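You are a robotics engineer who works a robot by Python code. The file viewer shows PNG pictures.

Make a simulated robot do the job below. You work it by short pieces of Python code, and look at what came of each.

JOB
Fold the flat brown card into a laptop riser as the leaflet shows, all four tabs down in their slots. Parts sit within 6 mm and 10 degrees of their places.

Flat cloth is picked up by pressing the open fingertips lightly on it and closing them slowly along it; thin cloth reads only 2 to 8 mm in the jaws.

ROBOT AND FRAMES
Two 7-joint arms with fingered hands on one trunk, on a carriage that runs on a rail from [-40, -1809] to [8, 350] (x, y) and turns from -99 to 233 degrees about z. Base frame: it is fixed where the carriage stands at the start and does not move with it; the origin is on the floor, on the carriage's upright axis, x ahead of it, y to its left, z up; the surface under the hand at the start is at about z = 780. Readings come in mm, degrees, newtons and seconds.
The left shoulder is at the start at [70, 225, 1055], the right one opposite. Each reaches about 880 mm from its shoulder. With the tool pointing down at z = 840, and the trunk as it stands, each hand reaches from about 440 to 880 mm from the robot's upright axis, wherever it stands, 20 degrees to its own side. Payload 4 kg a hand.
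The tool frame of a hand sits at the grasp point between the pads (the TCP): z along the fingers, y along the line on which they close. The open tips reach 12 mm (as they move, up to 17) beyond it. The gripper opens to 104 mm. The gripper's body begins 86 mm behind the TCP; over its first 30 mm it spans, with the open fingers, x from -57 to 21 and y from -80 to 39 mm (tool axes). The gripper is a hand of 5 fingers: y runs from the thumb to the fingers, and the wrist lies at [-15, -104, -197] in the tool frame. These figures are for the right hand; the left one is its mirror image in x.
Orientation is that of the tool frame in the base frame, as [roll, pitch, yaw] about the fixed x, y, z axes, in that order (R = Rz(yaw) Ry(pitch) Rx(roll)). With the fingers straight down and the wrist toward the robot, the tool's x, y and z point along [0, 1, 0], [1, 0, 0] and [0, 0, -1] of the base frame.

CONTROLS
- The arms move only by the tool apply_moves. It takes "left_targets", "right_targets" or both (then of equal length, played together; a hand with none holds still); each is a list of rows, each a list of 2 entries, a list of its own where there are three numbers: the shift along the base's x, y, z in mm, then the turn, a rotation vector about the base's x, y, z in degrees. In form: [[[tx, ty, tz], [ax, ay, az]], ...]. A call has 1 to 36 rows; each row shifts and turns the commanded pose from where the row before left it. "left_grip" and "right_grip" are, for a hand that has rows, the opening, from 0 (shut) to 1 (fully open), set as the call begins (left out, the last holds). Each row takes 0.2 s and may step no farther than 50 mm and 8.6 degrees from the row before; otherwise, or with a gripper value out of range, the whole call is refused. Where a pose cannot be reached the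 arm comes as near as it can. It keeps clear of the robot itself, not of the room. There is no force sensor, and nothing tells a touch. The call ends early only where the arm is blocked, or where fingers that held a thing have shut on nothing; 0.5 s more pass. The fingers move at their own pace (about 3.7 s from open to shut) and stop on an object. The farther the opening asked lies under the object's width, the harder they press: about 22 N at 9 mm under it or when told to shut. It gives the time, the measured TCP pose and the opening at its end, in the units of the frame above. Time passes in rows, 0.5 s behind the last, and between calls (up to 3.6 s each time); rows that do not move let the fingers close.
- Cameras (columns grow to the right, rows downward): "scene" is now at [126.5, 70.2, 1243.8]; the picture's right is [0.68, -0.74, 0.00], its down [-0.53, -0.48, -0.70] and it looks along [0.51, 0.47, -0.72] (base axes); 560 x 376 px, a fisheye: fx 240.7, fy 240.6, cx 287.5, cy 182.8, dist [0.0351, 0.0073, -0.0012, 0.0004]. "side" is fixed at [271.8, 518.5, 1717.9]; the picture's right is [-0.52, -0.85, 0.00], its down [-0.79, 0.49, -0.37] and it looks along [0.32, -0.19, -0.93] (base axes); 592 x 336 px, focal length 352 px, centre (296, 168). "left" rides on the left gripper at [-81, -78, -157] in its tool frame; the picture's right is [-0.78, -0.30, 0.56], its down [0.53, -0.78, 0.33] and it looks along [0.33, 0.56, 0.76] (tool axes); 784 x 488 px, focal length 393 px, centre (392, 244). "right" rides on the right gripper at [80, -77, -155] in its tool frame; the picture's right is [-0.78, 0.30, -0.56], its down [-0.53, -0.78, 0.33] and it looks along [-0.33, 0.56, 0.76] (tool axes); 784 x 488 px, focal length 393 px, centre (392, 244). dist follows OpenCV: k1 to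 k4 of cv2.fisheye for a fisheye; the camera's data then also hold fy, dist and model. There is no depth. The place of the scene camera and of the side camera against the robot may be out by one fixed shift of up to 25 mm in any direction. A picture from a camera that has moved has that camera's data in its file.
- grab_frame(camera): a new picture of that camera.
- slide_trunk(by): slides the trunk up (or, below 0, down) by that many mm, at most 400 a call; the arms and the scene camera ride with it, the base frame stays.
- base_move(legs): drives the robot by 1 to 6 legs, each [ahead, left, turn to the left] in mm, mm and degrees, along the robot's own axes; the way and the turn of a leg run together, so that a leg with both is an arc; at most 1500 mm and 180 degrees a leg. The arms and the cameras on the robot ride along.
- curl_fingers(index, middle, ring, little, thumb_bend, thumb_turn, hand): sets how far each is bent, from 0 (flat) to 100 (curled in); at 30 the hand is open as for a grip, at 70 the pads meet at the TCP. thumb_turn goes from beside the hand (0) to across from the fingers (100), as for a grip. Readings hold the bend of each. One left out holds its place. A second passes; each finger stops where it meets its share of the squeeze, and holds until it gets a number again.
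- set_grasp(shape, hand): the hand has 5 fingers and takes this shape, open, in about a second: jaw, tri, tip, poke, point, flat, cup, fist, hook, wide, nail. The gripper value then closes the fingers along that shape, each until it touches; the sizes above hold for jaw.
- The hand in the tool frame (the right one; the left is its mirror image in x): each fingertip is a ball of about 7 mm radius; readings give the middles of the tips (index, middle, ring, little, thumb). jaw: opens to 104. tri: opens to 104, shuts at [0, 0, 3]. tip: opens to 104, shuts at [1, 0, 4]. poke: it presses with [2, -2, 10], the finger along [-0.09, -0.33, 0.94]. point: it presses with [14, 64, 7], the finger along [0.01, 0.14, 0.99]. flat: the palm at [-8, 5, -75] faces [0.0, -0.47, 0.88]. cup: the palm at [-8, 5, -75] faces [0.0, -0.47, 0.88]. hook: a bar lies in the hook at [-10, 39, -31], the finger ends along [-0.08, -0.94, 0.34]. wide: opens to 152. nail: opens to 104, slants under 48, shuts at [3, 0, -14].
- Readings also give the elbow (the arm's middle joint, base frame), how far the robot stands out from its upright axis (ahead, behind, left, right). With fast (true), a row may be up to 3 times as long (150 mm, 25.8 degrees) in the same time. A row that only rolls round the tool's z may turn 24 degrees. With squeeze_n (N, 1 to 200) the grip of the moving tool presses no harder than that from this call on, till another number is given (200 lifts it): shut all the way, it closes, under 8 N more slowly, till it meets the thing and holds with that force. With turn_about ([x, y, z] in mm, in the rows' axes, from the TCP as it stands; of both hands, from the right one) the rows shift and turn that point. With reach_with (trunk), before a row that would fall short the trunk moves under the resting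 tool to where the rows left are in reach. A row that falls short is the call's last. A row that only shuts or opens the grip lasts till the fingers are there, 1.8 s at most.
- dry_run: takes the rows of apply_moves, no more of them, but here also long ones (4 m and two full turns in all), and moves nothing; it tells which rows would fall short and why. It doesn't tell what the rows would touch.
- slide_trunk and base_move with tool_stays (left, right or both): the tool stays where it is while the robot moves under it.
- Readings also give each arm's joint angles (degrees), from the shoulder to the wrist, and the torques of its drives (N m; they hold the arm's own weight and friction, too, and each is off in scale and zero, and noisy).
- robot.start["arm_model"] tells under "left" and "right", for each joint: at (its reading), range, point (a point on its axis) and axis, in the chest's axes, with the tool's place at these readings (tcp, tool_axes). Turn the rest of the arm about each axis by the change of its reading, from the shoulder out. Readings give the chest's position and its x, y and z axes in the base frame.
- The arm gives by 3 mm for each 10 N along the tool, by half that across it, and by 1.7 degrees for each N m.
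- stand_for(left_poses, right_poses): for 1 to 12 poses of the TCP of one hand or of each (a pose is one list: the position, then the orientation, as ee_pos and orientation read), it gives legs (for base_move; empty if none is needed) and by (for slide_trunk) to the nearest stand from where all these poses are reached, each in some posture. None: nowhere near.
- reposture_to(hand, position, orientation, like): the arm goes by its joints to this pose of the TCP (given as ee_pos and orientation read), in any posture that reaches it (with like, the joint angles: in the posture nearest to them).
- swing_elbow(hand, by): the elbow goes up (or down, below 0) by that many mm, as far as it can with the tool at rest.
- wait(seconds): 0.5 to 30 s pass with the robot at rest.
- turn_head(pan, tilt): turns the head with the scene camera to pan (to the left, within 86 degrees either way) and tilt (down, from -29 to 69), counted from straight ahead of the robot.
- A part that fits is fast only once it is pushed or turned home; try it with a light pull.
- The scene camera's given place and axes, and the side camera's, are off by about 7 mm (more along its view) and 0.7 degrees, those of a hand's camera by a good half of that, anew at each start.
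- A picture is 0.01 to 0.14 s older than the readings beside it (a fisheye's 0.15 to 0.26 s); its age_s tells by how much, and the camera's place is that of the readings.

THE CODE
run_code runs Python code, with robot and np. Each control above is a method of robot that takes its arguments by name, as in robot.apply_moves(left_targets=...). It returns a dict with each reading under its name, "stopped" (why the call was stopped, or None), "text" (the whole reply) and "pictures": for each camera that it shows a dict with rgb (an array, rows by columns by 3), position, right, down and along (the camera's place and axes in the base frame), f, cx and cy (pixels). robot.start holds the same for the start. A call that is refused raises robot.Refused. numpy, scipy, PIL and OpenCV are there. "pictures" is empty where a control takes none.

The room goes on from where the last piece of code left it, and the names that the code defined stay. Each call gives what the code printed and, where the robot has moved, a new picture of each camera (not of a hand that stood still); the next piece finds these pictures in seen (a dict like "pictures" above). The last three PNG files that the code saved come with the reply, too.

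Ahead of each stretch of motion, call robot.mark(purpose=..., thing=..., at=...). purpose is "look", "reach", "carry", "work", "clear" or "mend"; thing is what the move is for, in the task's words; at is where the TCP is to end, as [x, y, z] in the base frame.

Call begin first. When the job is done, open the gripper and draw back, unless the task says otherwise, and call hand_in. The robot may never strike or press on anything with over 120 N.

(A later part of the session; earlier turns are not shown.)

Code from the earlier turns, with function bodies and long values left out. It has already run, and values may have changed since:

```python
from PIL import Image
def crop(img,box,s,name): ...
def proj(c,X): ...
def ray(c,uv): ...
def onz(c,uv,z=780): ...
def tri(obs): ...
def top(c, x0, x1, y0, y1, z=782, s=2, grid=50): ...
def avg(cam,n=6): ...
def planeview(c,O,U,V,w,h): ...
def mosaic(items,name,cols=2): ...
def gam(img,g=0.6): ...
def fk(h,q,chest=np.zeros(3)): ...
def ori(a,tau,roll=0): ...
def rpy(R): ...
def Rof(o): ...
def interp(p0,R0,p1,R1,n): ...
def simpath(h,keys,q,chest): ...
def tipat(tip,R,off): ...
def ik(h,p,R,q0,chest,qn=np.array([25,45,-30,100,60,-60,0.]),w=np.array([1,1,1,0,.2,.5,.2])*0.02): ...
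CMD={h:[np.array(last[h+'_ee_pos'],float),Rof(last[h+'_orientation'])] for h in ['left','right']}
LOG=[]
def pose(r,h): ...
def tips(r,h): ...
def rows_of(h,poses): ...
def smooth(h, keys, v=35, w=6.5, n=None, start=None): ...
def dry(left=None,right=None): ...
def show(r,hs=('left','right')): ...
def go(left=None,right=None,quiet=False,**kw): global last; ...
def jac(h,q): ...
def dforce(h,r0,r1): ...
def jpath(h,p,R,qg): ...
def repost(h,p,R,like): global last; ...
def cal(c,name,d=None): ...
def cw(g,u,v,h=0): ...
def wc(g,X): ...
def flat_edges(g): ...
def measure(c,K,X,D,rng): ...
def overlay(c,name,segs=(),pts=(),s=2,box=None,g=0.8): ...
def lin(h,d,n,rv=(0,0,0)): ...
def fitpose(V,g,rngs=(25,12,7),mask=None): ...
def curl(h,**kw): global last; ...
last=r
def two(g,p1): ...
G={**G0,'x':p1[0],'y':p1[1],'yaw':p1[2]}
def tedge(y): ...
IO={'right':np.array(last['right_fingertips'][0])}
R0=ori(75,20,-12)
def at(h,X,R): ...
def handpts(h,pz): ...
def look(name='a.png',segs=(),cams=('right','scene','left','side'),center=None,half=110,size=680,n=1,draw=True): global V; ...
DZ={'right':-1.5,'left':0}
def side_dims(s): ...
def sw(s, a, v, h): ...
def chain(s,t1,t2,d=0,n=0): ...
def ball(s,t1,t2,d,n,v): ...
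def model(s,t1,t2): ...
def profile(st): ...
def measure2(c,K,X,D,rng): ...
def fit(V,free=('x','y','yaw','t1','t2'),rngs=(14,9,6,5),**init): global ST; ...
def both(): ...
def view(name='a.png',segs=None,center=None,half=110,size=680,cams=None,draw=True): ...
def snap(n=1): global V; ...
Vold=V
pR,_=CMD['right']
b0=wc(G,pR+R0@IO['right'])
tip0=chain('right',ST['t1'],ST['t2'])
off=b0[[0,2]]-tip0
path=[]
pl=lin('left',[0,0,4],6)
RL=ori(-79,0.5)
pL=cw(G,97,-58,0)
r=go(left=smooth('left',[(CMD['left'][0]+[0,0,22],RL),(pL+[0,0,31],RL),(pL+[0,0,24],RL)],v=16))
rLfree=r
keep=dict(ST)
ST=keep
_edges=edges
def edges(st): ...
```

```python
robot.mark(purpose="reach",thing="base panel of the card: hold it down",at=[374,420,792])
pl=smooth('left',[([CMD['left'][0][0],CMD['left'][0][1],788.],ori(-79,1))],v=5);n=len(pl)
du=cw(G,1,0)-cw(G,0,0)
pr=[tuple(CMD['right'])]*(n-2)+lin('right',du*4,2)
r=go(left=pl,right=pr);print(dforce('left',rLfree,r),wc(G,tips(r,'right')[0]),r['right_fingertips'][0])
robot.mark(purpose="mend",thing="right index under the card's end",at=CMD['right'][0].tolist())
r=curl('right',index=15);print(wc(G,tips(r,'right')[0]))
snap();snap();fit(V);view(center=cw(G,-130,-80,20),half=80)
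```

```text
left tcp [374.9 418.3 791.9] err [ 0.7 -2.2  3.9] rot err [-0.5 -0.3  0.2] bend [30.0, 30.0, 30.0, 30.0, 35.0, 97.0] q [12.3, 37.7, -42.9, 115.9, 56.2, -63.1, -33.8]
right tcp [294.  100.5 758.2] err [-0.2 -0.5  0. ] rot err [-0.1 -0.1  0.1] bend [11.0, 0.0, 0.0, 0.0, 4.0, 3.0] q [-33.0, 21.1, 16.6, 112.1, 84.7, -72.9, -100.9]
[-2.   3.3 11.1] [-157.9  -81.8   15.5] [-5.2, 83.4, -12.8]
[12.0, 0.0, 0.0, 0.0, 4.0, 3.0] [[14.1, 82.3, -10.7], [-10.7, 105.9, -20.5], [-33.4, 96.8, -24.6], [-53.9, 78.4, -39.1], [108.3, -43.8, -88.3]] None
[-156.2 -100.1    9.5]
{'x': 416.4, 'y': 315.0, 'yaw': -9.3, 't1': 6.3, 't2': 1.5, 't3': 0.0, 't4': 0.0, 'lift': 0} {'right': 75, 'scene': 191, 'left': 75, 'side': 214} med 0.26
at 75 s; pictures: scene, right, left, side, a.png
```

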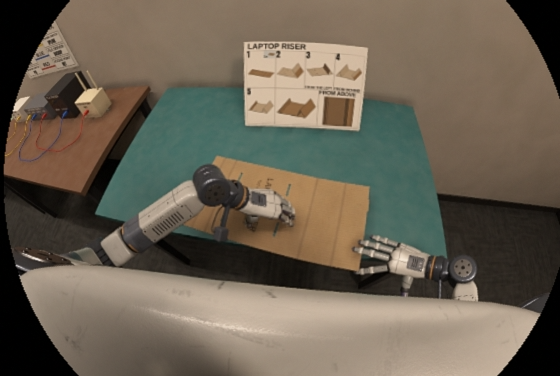

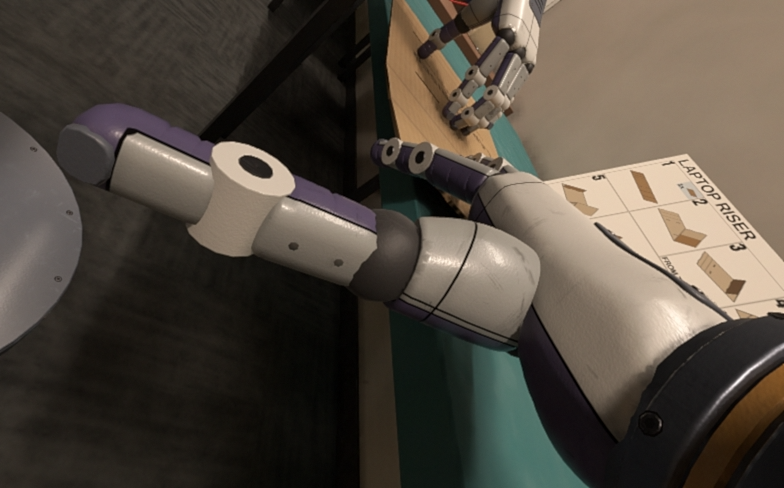

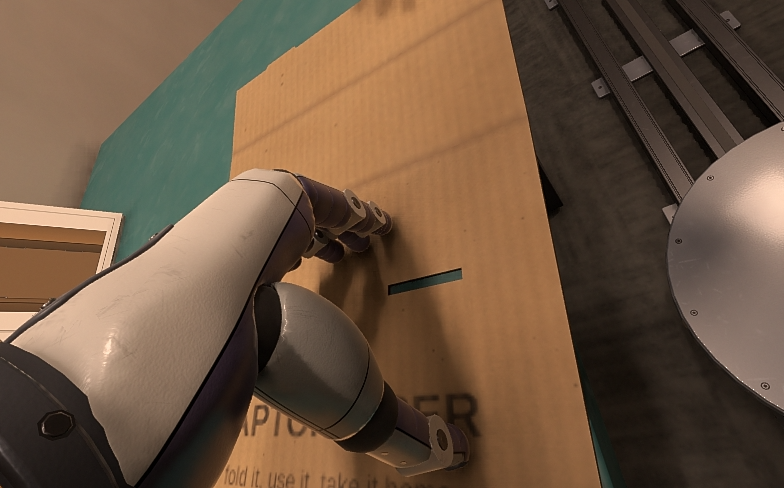

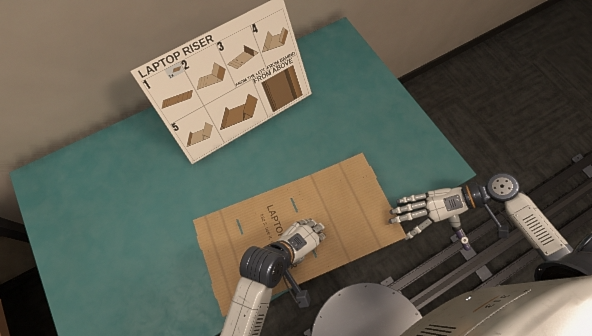

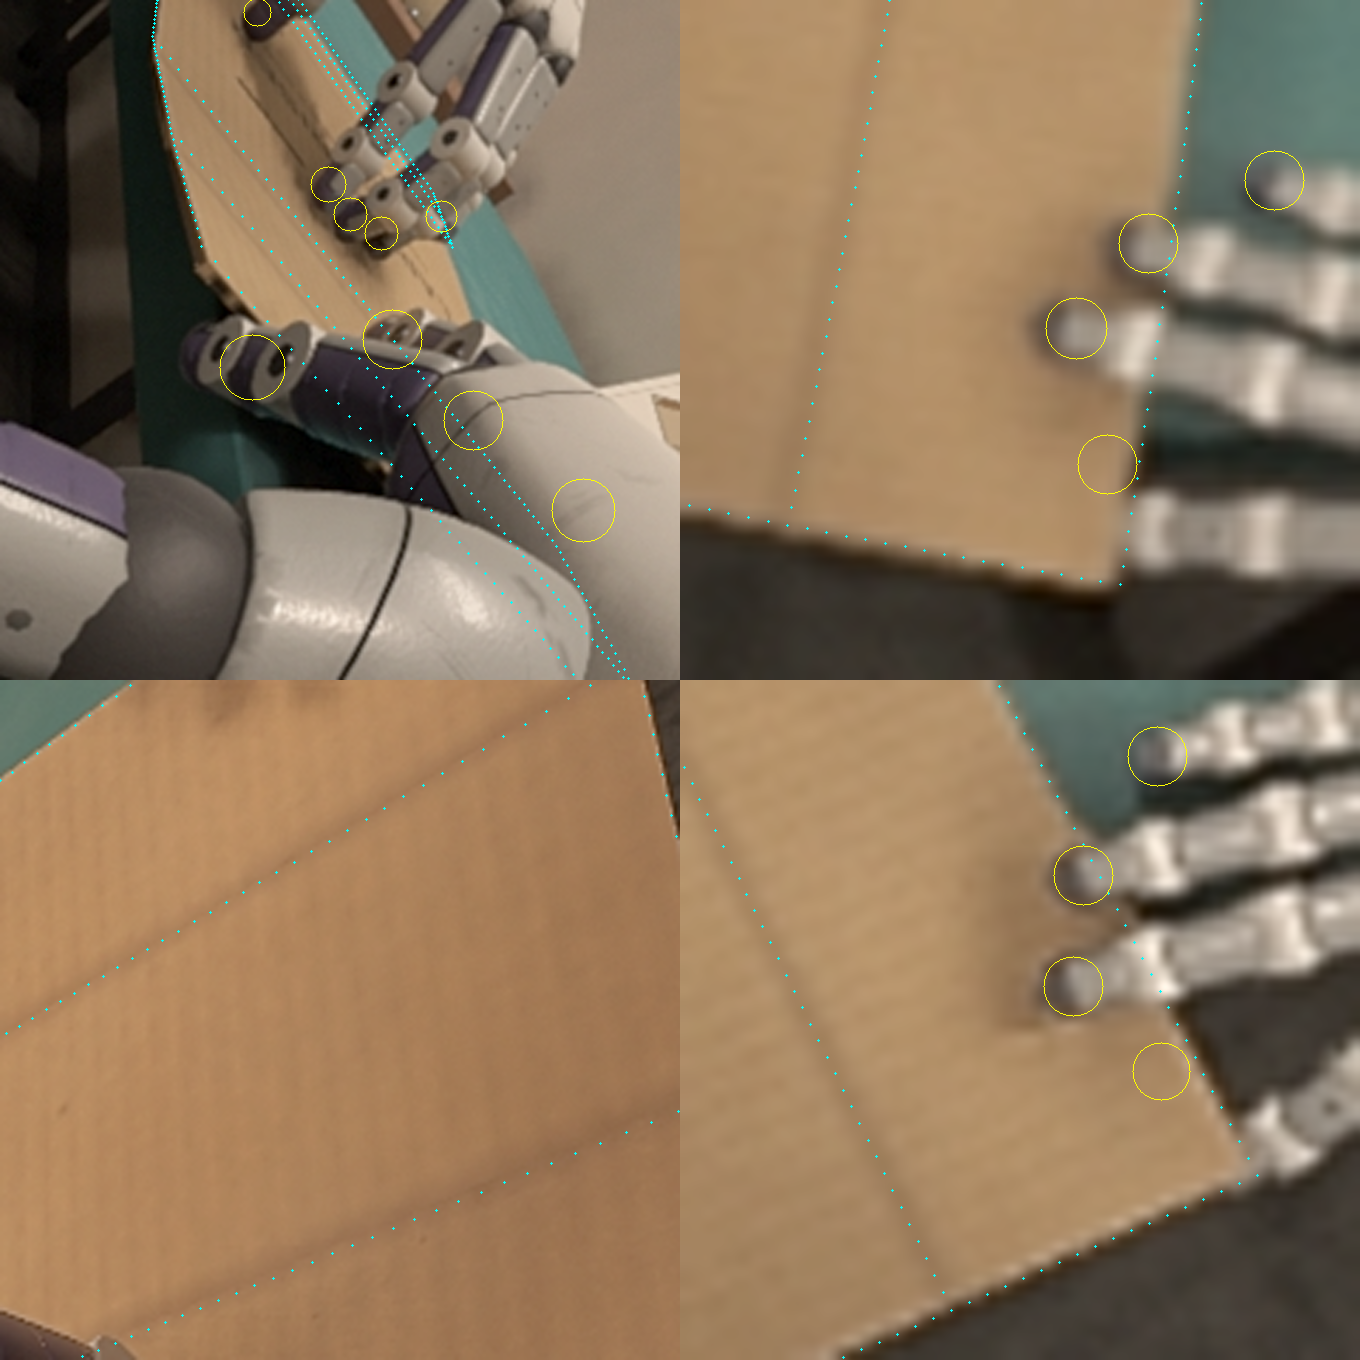

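```python
def rd():
    global last
    last=robot.wait(seconds=0.5);LOG.append(last);return last
r=rd();print(r['right_bend'],r['right_fingertips'],wc(G,tips(r,'right')),r['right_joint torques'],dforce('left',rLfree,r))
```

```text
[12.0, 0.0, 0.0, 0.0, 4.0, 3.0] [[44.9, 73.7, -13.9], [-10.7, 105.9, -20.5], [-33.4, 96.8, -24.6], [-53.9, 78.4, -39.1], [108.3, -43.8, -88.3]] [[-161.7 -131.5    3.3]
 [-138.9  -78.2   31.7]
 [-151.   -57.2   37.2]
 [-175.   -41.    48.7]
 [-290.  -213.    19.3]] [-1.0, 4.47, 3.22, 6.68, 0.93, -0.05, 0.04] [-1.4  2.4 10.8]
at 78 s; pictures: scene, side
```

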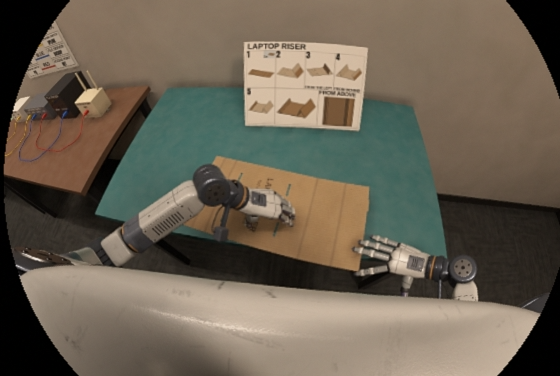

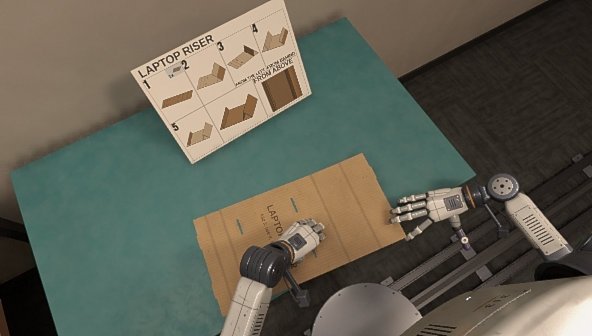

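```python
R1=ori(76,14,0)
IO['right']=np.array([-11.,105.4,-20.5])
robot.mark(purpose="mend",thing="right end of the card: get the flat hand under it",at=at('right',cw(G,-182,-25,18),R1)[0].tolist())
path=smooth('right',[at('right',cw(G,-178,-72,32),ori(75,19,-10)),at('right',cw(G,-190,-40,36),ori(76,15,-4))],v=14,w=4)
r=go(right=path)
r=robot.set_grasp(shape='flat',hand='right');last=r;LOG.append(r);print(r['right_bend'],r['right_fingertips'])
```

```text
right tcp [314.3  42.  772.1] err [-1.2 -0.1  0.5] rot err [-0.3  0.1 -0.1] bend [12.0, 0.0, 0.0, 0.0, 4.0, 3.0] q [-26.3, 30.1, 18.3, 107.0, 86.2, -80.1, -90.2]
[2.0, 0.0, 0.0, 0.0, 73.0, 14.0] [[13.6, 91.8, -19.5], [-10.7, 105.9, -20.5], [-33.4, 96.8, -24.6], [-54.8, 76.3, -36.4], [43.7, 54.4, -46.4]]
at 82 s; pictures: scene, right, side
```

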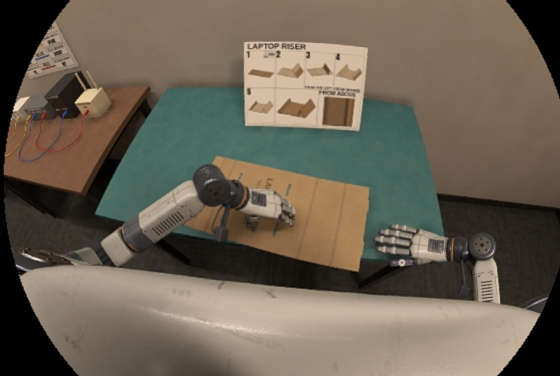

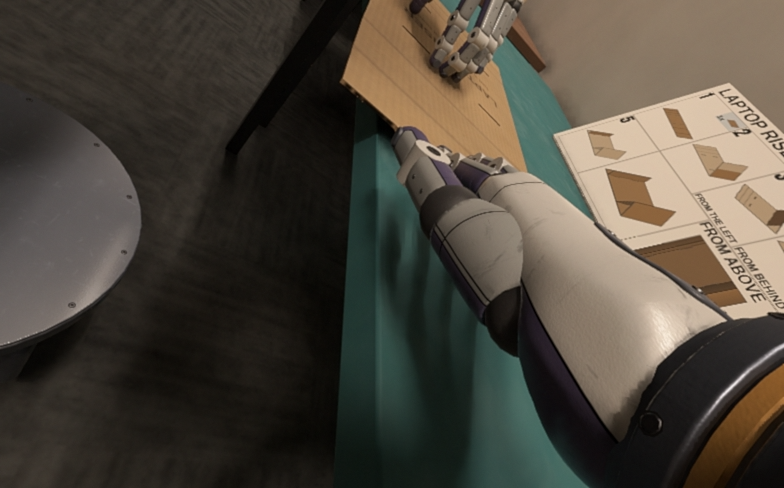

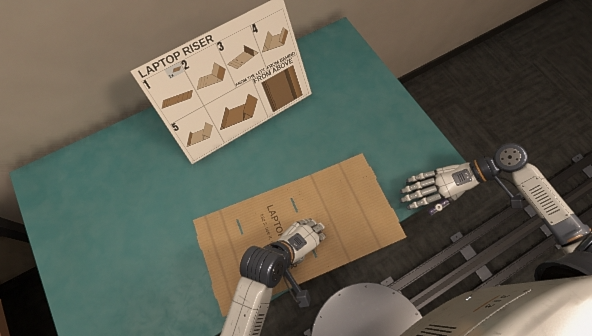

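```python
robot.mark(purpose="reach",thing="right end of the card (tall wall and flap)",at=at('right',cw(G,-150,-25,5),R1)[0].tolist())
path=smooth('right',[at('right',cw(G,-184,-28,14),R1),at('right',cw(G,-174,-25,5.5),R1)],v=9,w=3)
r=go(right=path);rR0=r;print(r['right_fingertips'],wc(G,tips(r,'right')))
snap();fit(V);view(center=cw(G,-160,-40,10),half=80)
```

```text
right tcp [329.7  56.5 743.3] err [ 0.2  1.  -0.1] rot err [-0.1  0.1 -0.1] bend [1.0, 0.0, 0.0, 1.0, 70.0, 0.0] q [-20.5, 29.8, 12.1, 101.0, 83.2, -79.8, -87.9]
[[11.1, 94.3, -21.1], [-10.7, 105.9, -20.5], [-33.4, 96.8, -24.6], [-55.2, 75.2, -35.8], [40.6, 55.9, -46.6]] [[-182.   -47.6    3.2]
 [-172.4  -24.9    5.3]
 [-184.1   -3.1    7.1]
 [-209.5   16.6   12.7]
 [-222.7  -80.7   18.7]]
{'x': 416.2, 'y': 314.7, 'yaw': -9.1, 't1': 3.2, 't2': 3.7, 't3': 0.0, 't4': 0.0, 'lift': 0} {'right': 99, 'scene': 194, 'left': 78, 'side': 214} med 0.40
at 87 s; pictures: scene, right, side, a.png
```

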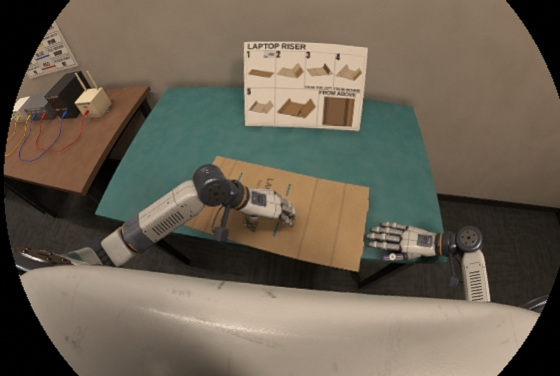

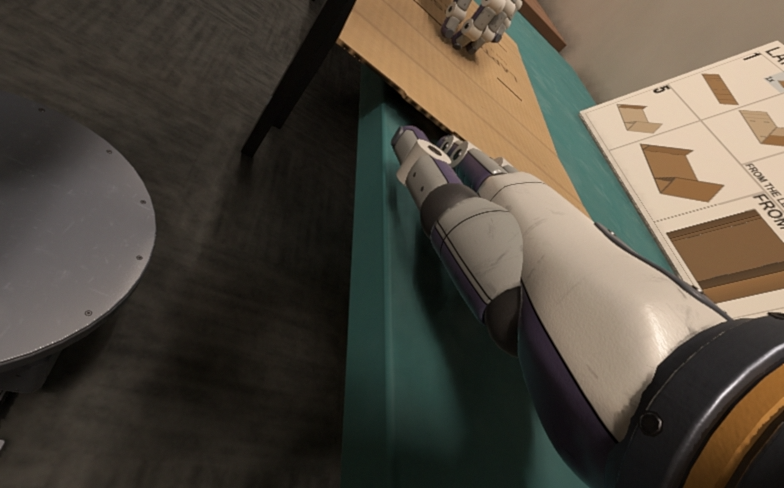

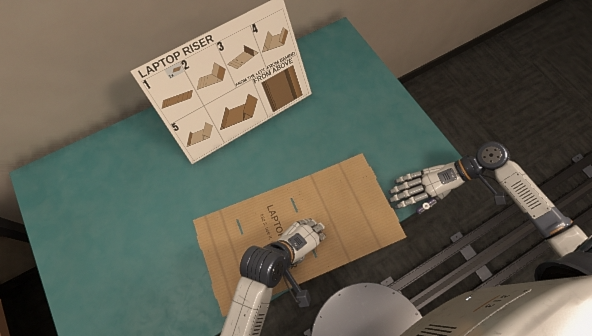

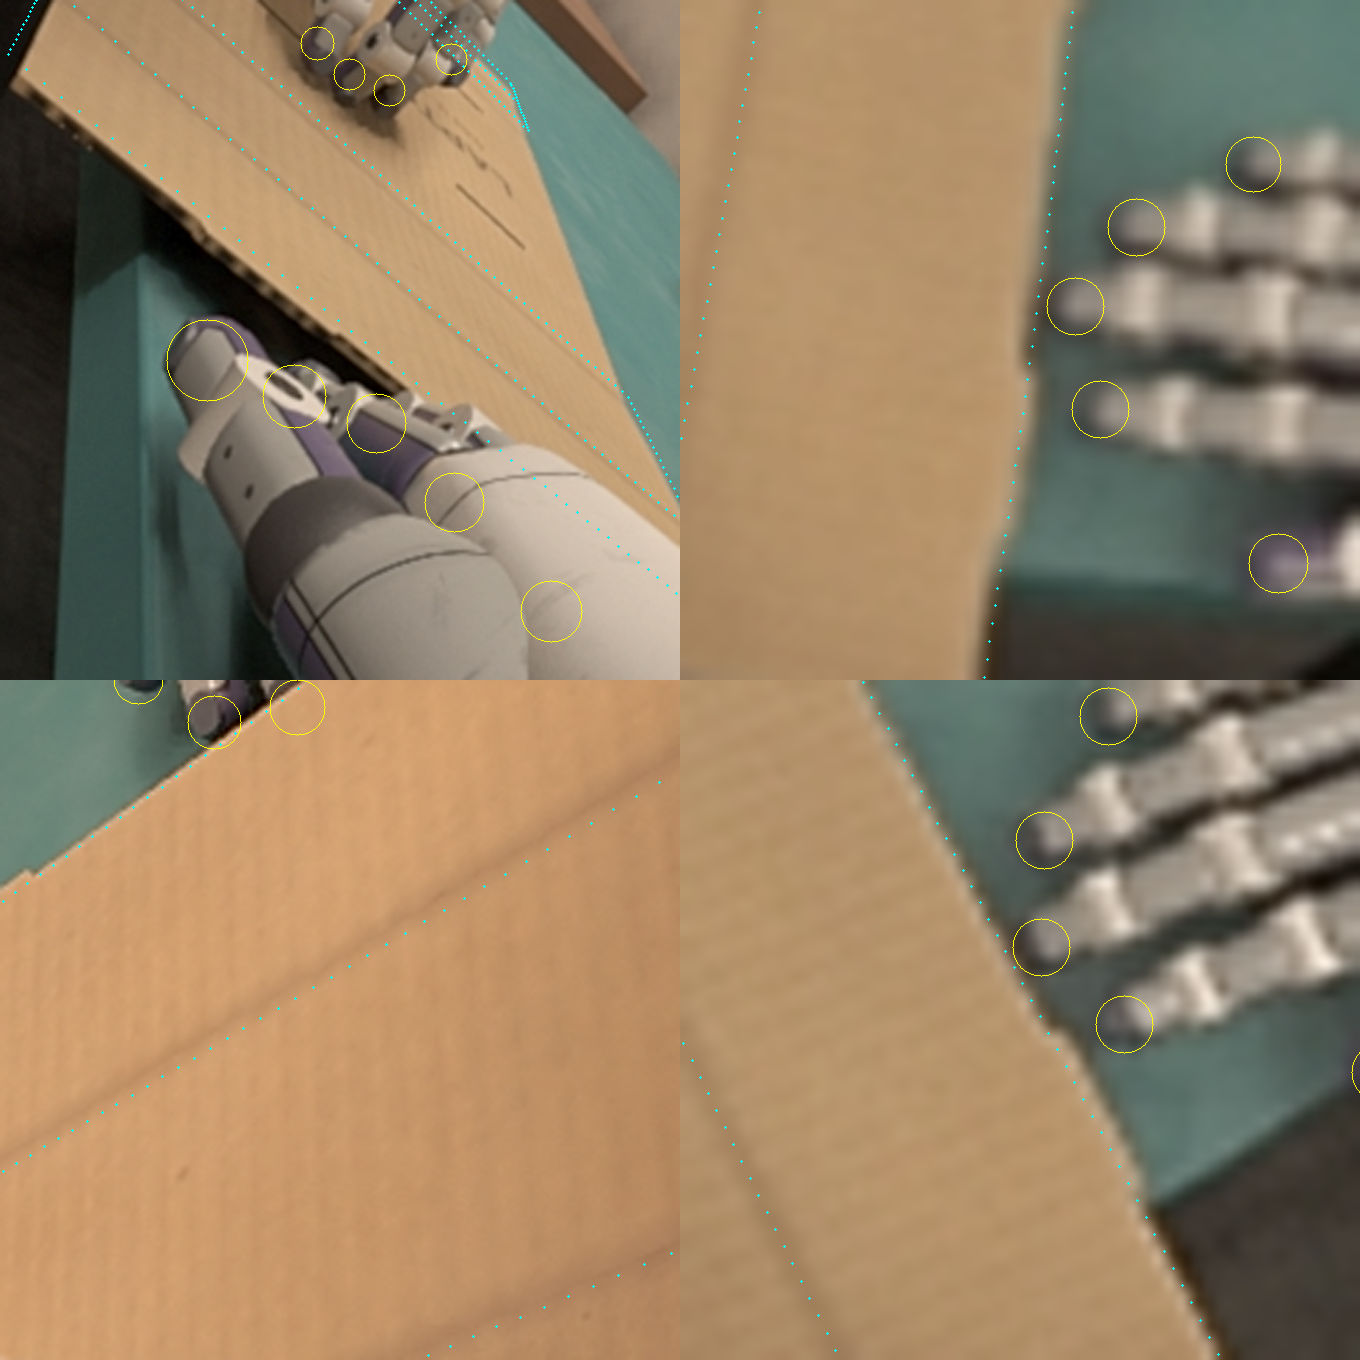

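```python
R1=ori(78,16,3)
path=smooth('right',[at('right',cw(G,-169,-25,2.5),R1),at('right',cw(G,-152,-25,2.5),R1)],v=5,w=2)
r=go(right=path);print(r['right_fingertips'],wc(G,tips(r,'right')),dforce('right',rR0,r))
snap();fit(V);view(center=cw(G,-160,-40,10),half=70)
```

```text
right tcp [333.8  78.3 737.4] err [-0.4  0.4 -0.3] rot err [ 0.1 -0.3 -0.4] bend [0.0, 0.0, 0.0, 1.0, 70.0, 0.0] q [-17.5, 28.9, 8.8, 98.5, 84.0, -81.1, -87.1]
[[10.8, 96.6, -25.3], [-10.7, 105.9, -20.5], [-33.4, 97.7, -23.7], [-55.2, 75.2, -35.8], [40.6, 55.9, -46.6]] [[-160.5  -47.3    5.8]
 [-151.4  -25.3    2.8]
 [-161.5   -3.2    2.5]
 [-187.7   17.4    6.8]
 [-203.8  -79.1   16.3]] [-1.4 -2.5  0.5]
{'x': 416.7, 'y': 314.5, 'yaw': -9.1, 't1': 5.2, 't2': 2.9, 't3': 0.0, 't4': 0.0, 'lift': 0} {'right': 73, 'scene': 180, 'left': 76, 'side': 212} med 0.44
at 93 s; pictures: scene, right, side, a.png
```

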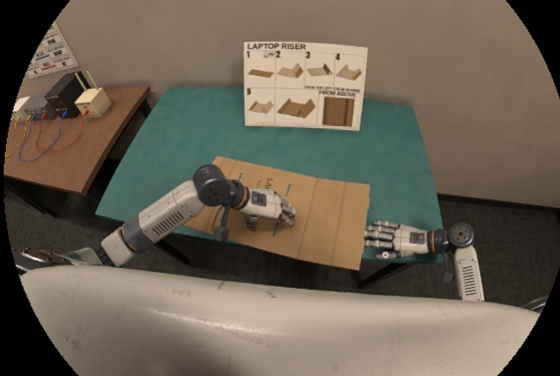

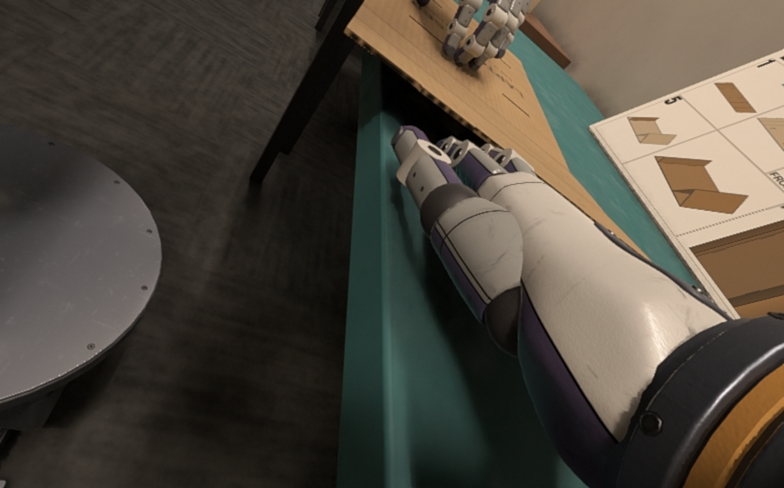

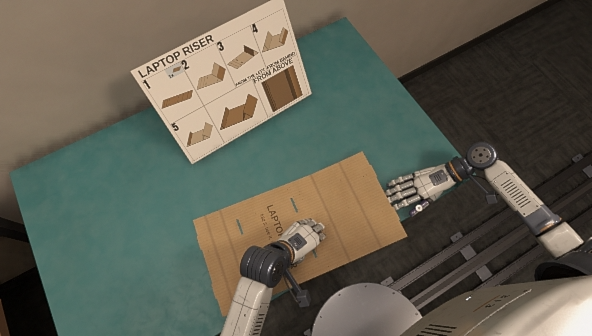

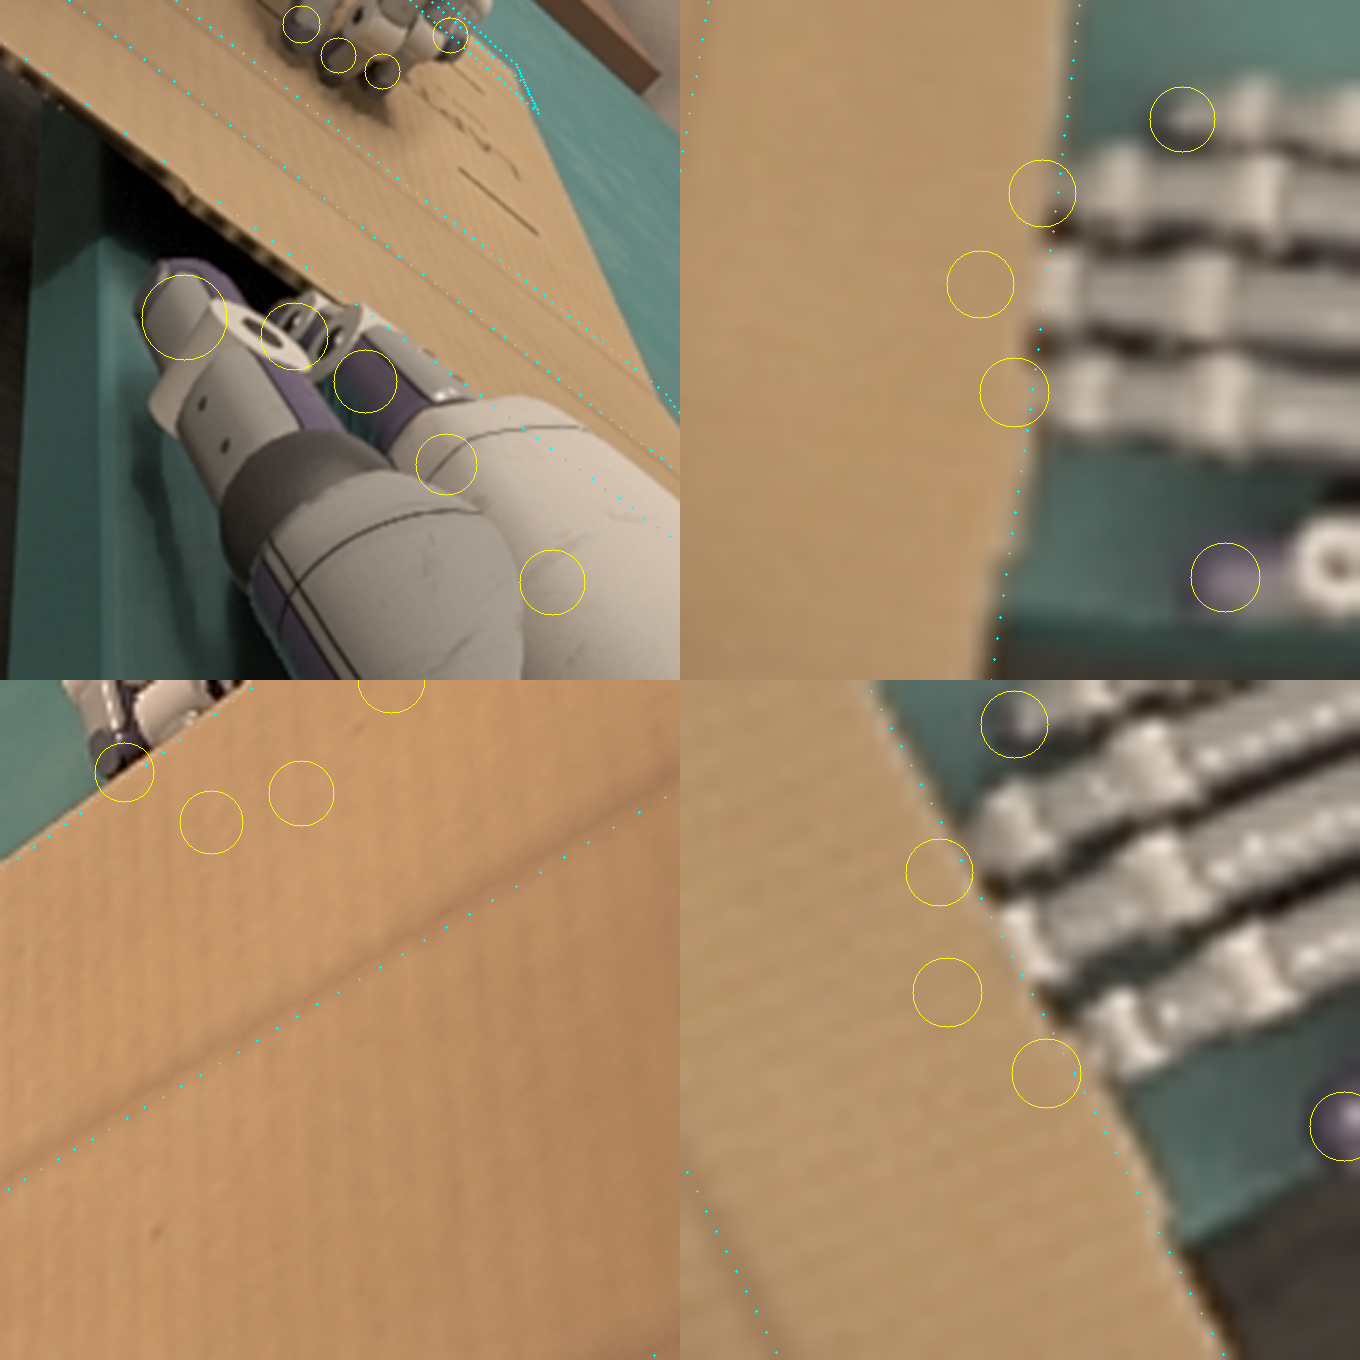

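```python
DZ['right']=-2.
robot.mark(purpose="work",thing="tall wall of the card: fold it up (step 2)",at=at('right',ball('right',97,9,14,8,-25),ori(78,12,0))[0].tolist())
path=[]
for t in [6,8,11,15,20,25,30,35,40,45,50,54,57]:
    t2=np.interp(t,[5,18],[3,9]);path.append(at('right',ball('right',t,t2,np.interp(t,[5,25,57],[11,11,14]),9,-25),ori(78,16,np.interp(t,[5,30],[3,0]))))
dry(right=path+[at('right',ball('right',97,9,14,8,-25),ori(78,12,0)),at('right',ball('right',85,85,14,8,-25),ori(78,-20,0)),at('right',ball('right',145,75,14,8,-25),ori(78,-45,0))])
r=go(right=path);print(r['right_fingertips'],dforce('right',rR0,r),dforce('left',rLfree,r))
snap();fit(V,t1=57,t2=9);view(center=cw(G,-40,-40,70),half=170)
```

```text
every row is in reach
right fingertips at the last pose, as now bent (base frame): [[388.0, 443.0, 811.0], [412.0, 443.0, 800.0], [432.0, 434.0, 809.0], [452.0, 422.0, 834.0], [357.0, 436.0, 855.0]]
right tcp [347.7 144.8 856. ] err [-0.6 -0.7 -0.2] rot err [-0.1  0.  -0.1] bend [0.0, 0.0, 0.0, 1.0, 70.0, 0.0] q [-14.9, 29.9, 7.1, 121.6, 80.0, -82.8, -63.8]
[[11.6, 95.7, -24.9], [-9.7, 107.6, -20.7], [-33.4, 97.7, -23.7], [-55.2, 75.2, -35.8], [40.6, 55.9, -46.6]] [-2.9 -3.9 -1.1] [-0.4  1.5  9.5]
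{'x': 417.1, 'y': 314.3, 'yaw': -9.1, 't1': 58.4, 't2': 4.3, 't3': 0.0, 't4': 0.0, 'lift': 0} {'right': 0, 'scene': 181, 'left': 56, 'side': 214} med 0.25
at 100 s; pictures: scene, right, side, a.png
```

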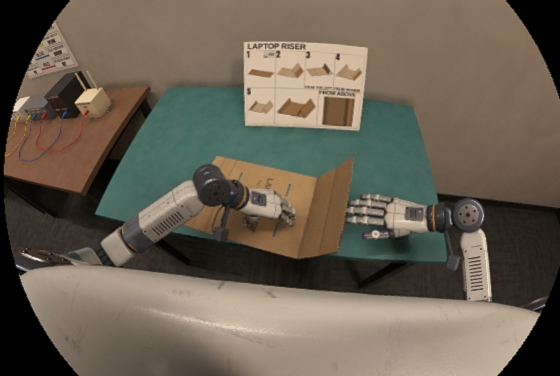

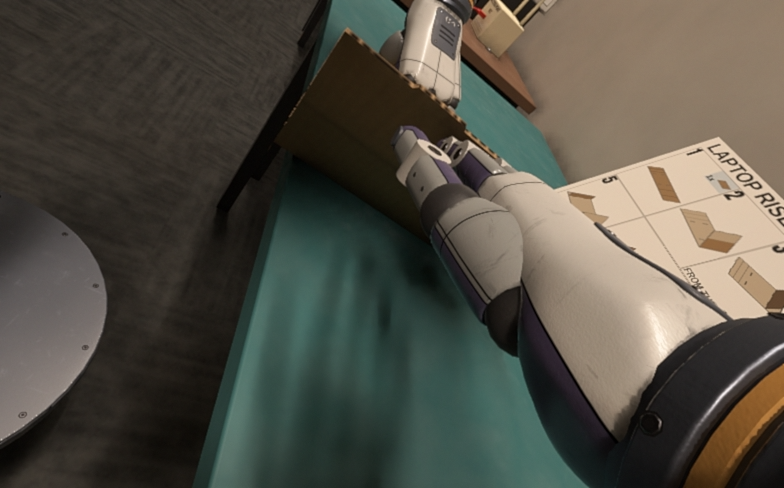

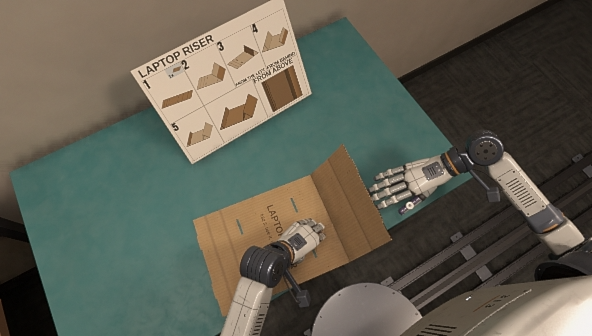

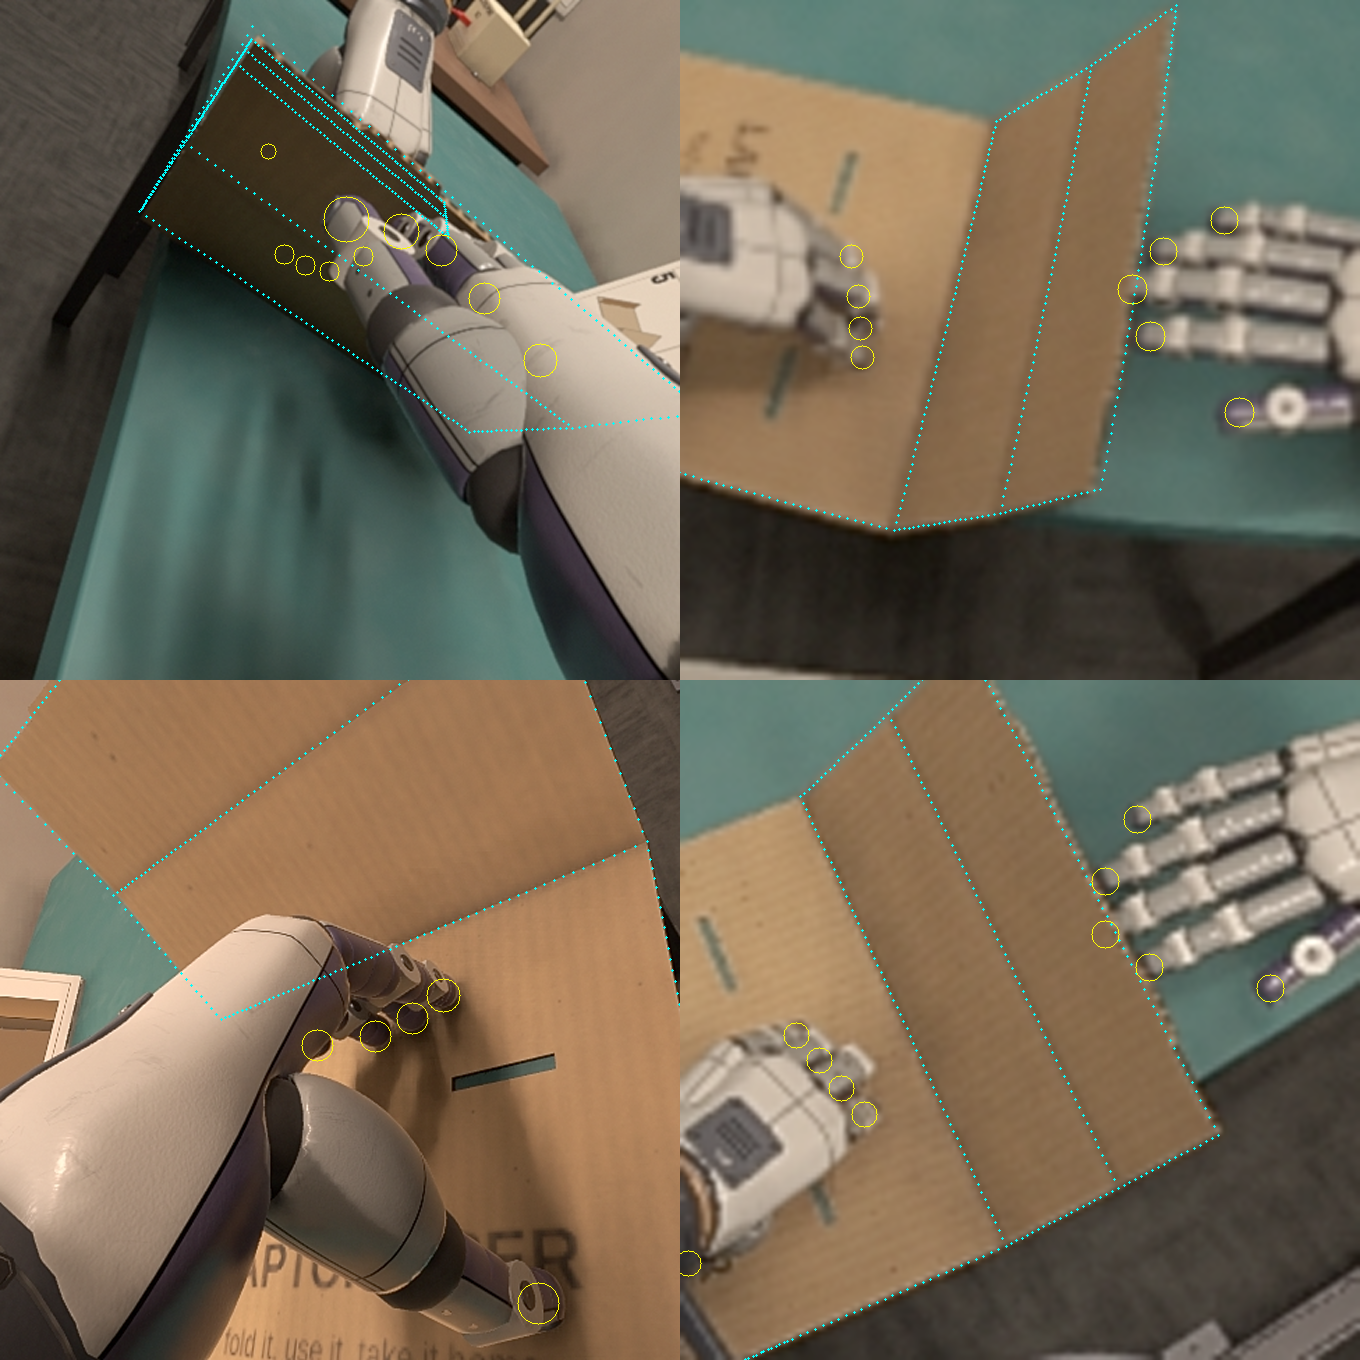

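```python
path=[at('right',ball('right',t,4.5,14,8,-25),ori(78,np.interp(t,[58,95],[16,12]),0)) for t in [61,65,70,75,80,85,89,93,95]]
r=go(right=path);rload=r;print(dforce('left',rLfree,r))
snap();fit(V,t1=95,t2=5)
path=[at('right',ball('right',t,4.5,14,8,-25),ori(78,12,0)) for t in [93,89,84,79,75,73]]
r=go(right=path);print(dforce('right',r,rload),dforce('left',rLfree,r))
snap();fit(V,t1=78,t2=3);view(center=cw(G,-20,-40,80),half=150)
```

```text
right tcp [360.5 230.3 886.4] err [-1.8 -0.6 -1.2] rot err [ 0.3 -0.3 -0.2] bend [0.0, 0.0, 0.0, 1.0, 70.0, 0.0] q [-4.0, 24.7, -7.8, 128.5, 65.2, -84.6, -46.1]
[-0.9  2.2 10.7]
{'x': 417.3, 'y': 314.8, 'yaw': -9.2, 't1': 94.8, 't2': 4.6, 't3': 0.0, 't4': 0.0, 'lift': 0} {'right': 52, 'scene': 117, 'left': 28, 'side': 127} med 0.25
right tcp [351.7 177.1 880.6] err [-1.8  1.   1.1] rot err [ 0.1 -0.  -0.2] bend [0.0, 0.0, 0.0, 1.0, 70.0, 0.0] q [-9.4, 29.4, 1.1, 127.3, 73.0, -84.9, -52.6]
[-2.6 -4.4  0.4] [-1.   2.9 11.5]
{'x': 417.4, 'y': 314.3, 'yaw': -9.1, 't1': 75.1, 't2': 0.3, 't3': 0.0, 't4': 0.0, 'lift': 0} {'right': 9, 'scene': 177, 'left': 54, 'side': 210} med 0.25
at 111 s; pictures: scene, right, side, a.png
```

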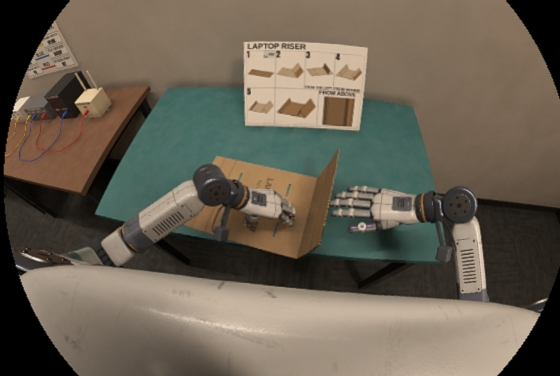

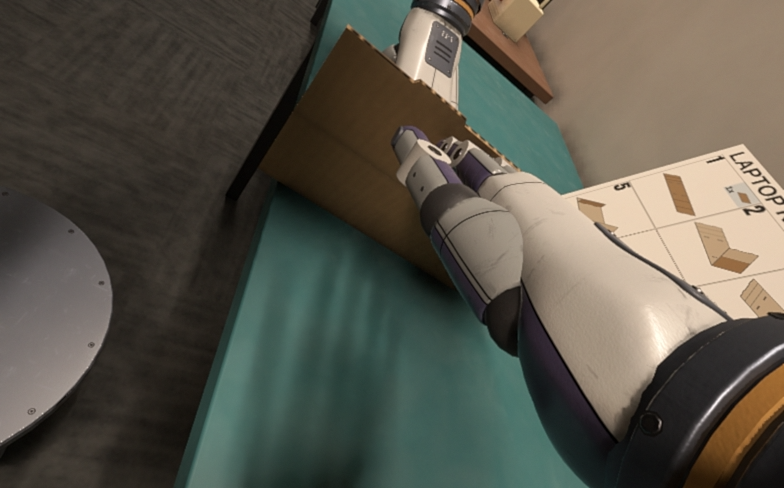

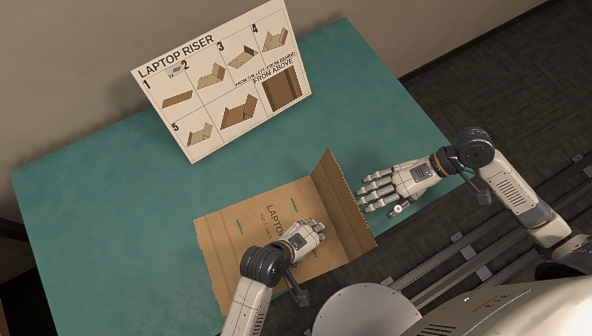

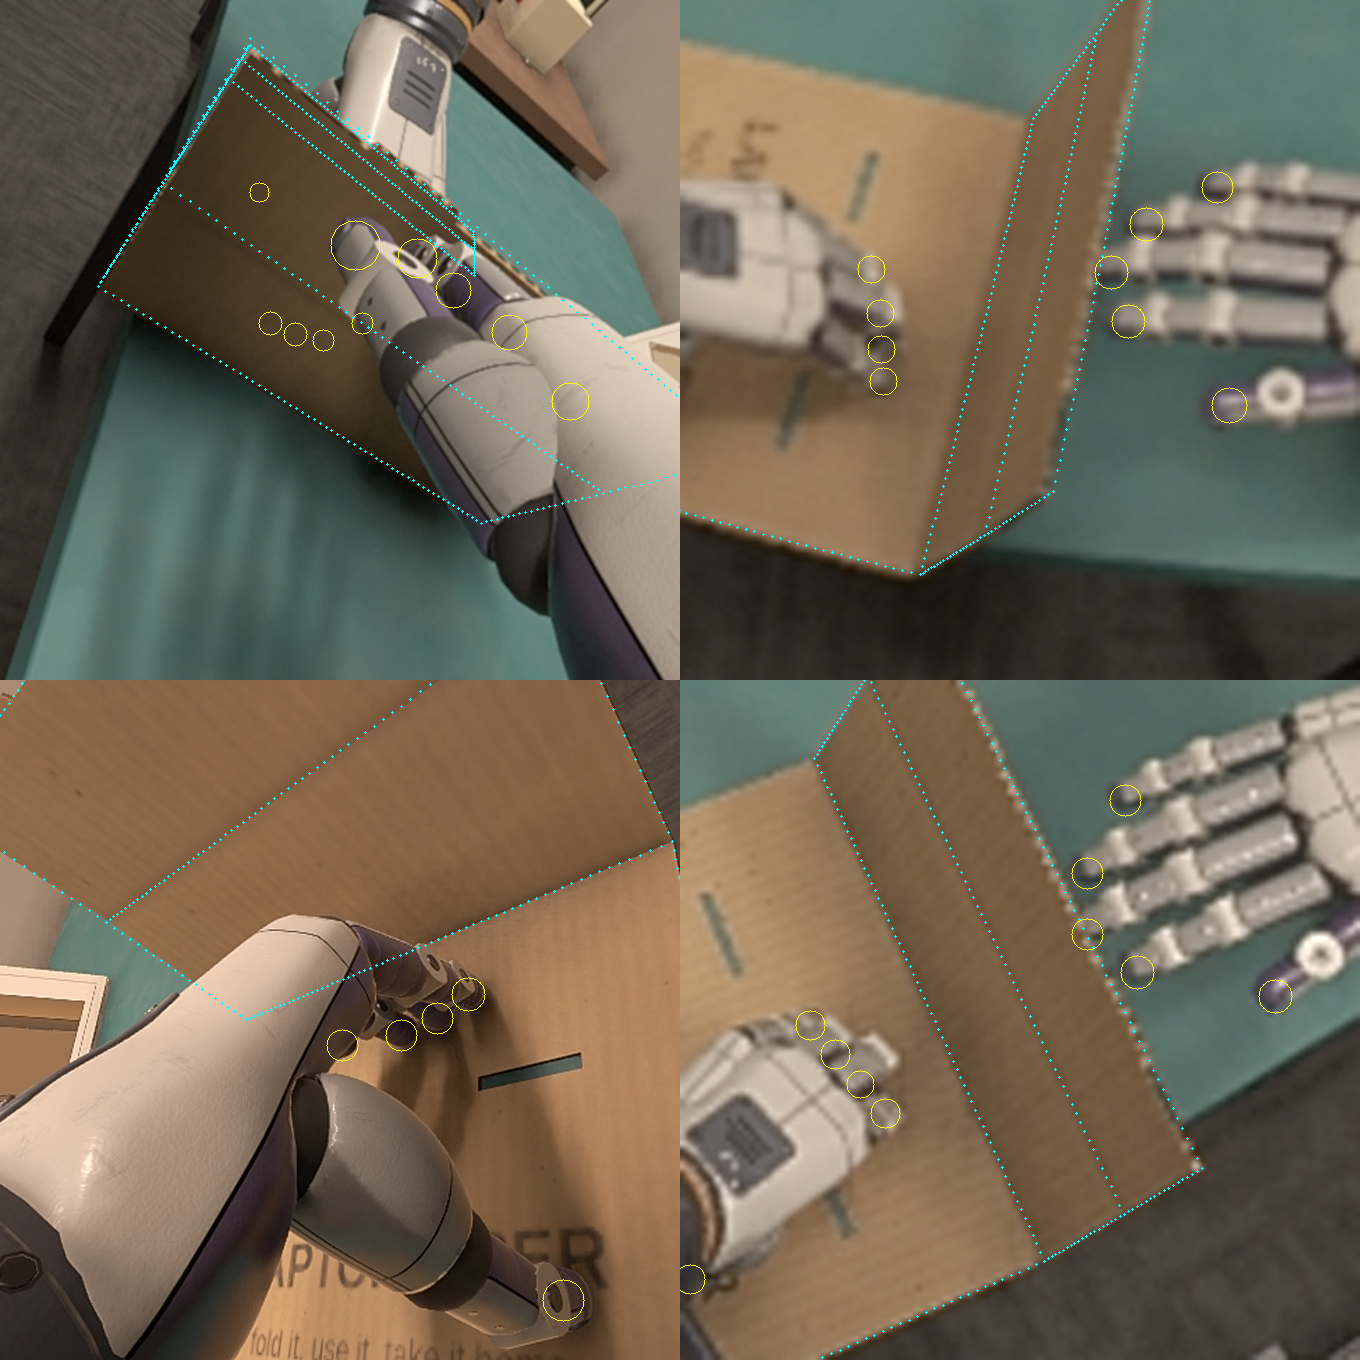

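```python
path=[at('right',ball('right',t,1,14,8,-25),ori(78,12,0)) for t in [72.5,69.5,67]]
r=go(right=path)
snap();fit(V,t1=71,t2=1);view(center=cw(G,-20,-40,80),half=150)
for r_ in LOG[-4:]: print(r_['right_joint torques'],r_['left_joint torques'])
```

```text
right tcp [350.9 156.9 872.3] err [-0.  -1.4  0.6] rot err [ 0.   0.  -0.2] bend [0.0, 0.0, 0.0, 1.0, 70.0, 0.0] q [-11.5, 30.8, 3.7, 125.6, 75.3, -84.5, -56.0]
{'x': 417.3, 'y': 314.3, 'yaw': -9.1, 't1': 66.7, 't2': 2.8, 't3': 0.0, 't4': 0.0, 'lift': 0} {'right': 20, 'scene': 179, 'left': 52, 'side': 214} med 0.26
[3.78, 5.02, 3.71, 6.94, 1.37, 0.62, -0.05] [4.39, 4.92, 1.22, 3.37, 0.17, -0.11, -0.03]
[5.11, 3.02, 3.08, 6.39, 0.93, 0.9, -0.07] [4.45, 4.75, 0.88, 3.02, 0.11, -0.22, 0.05]
[4.56, 5.15, 3.1, 6.29, 0.66, 0.55, 0.03] [4.2, 4.5, 0.8, 2.89, 0.22, -0.15, 0.03]
[4.44, 5.4, 3.34, 6.53, 0.79, 0.53, 0.02] [4.65, 4.81, 1.0, 3.06, 0.13, -0.24, 0.06]
at 116 s; pictures: scene, right, side, a.png
```

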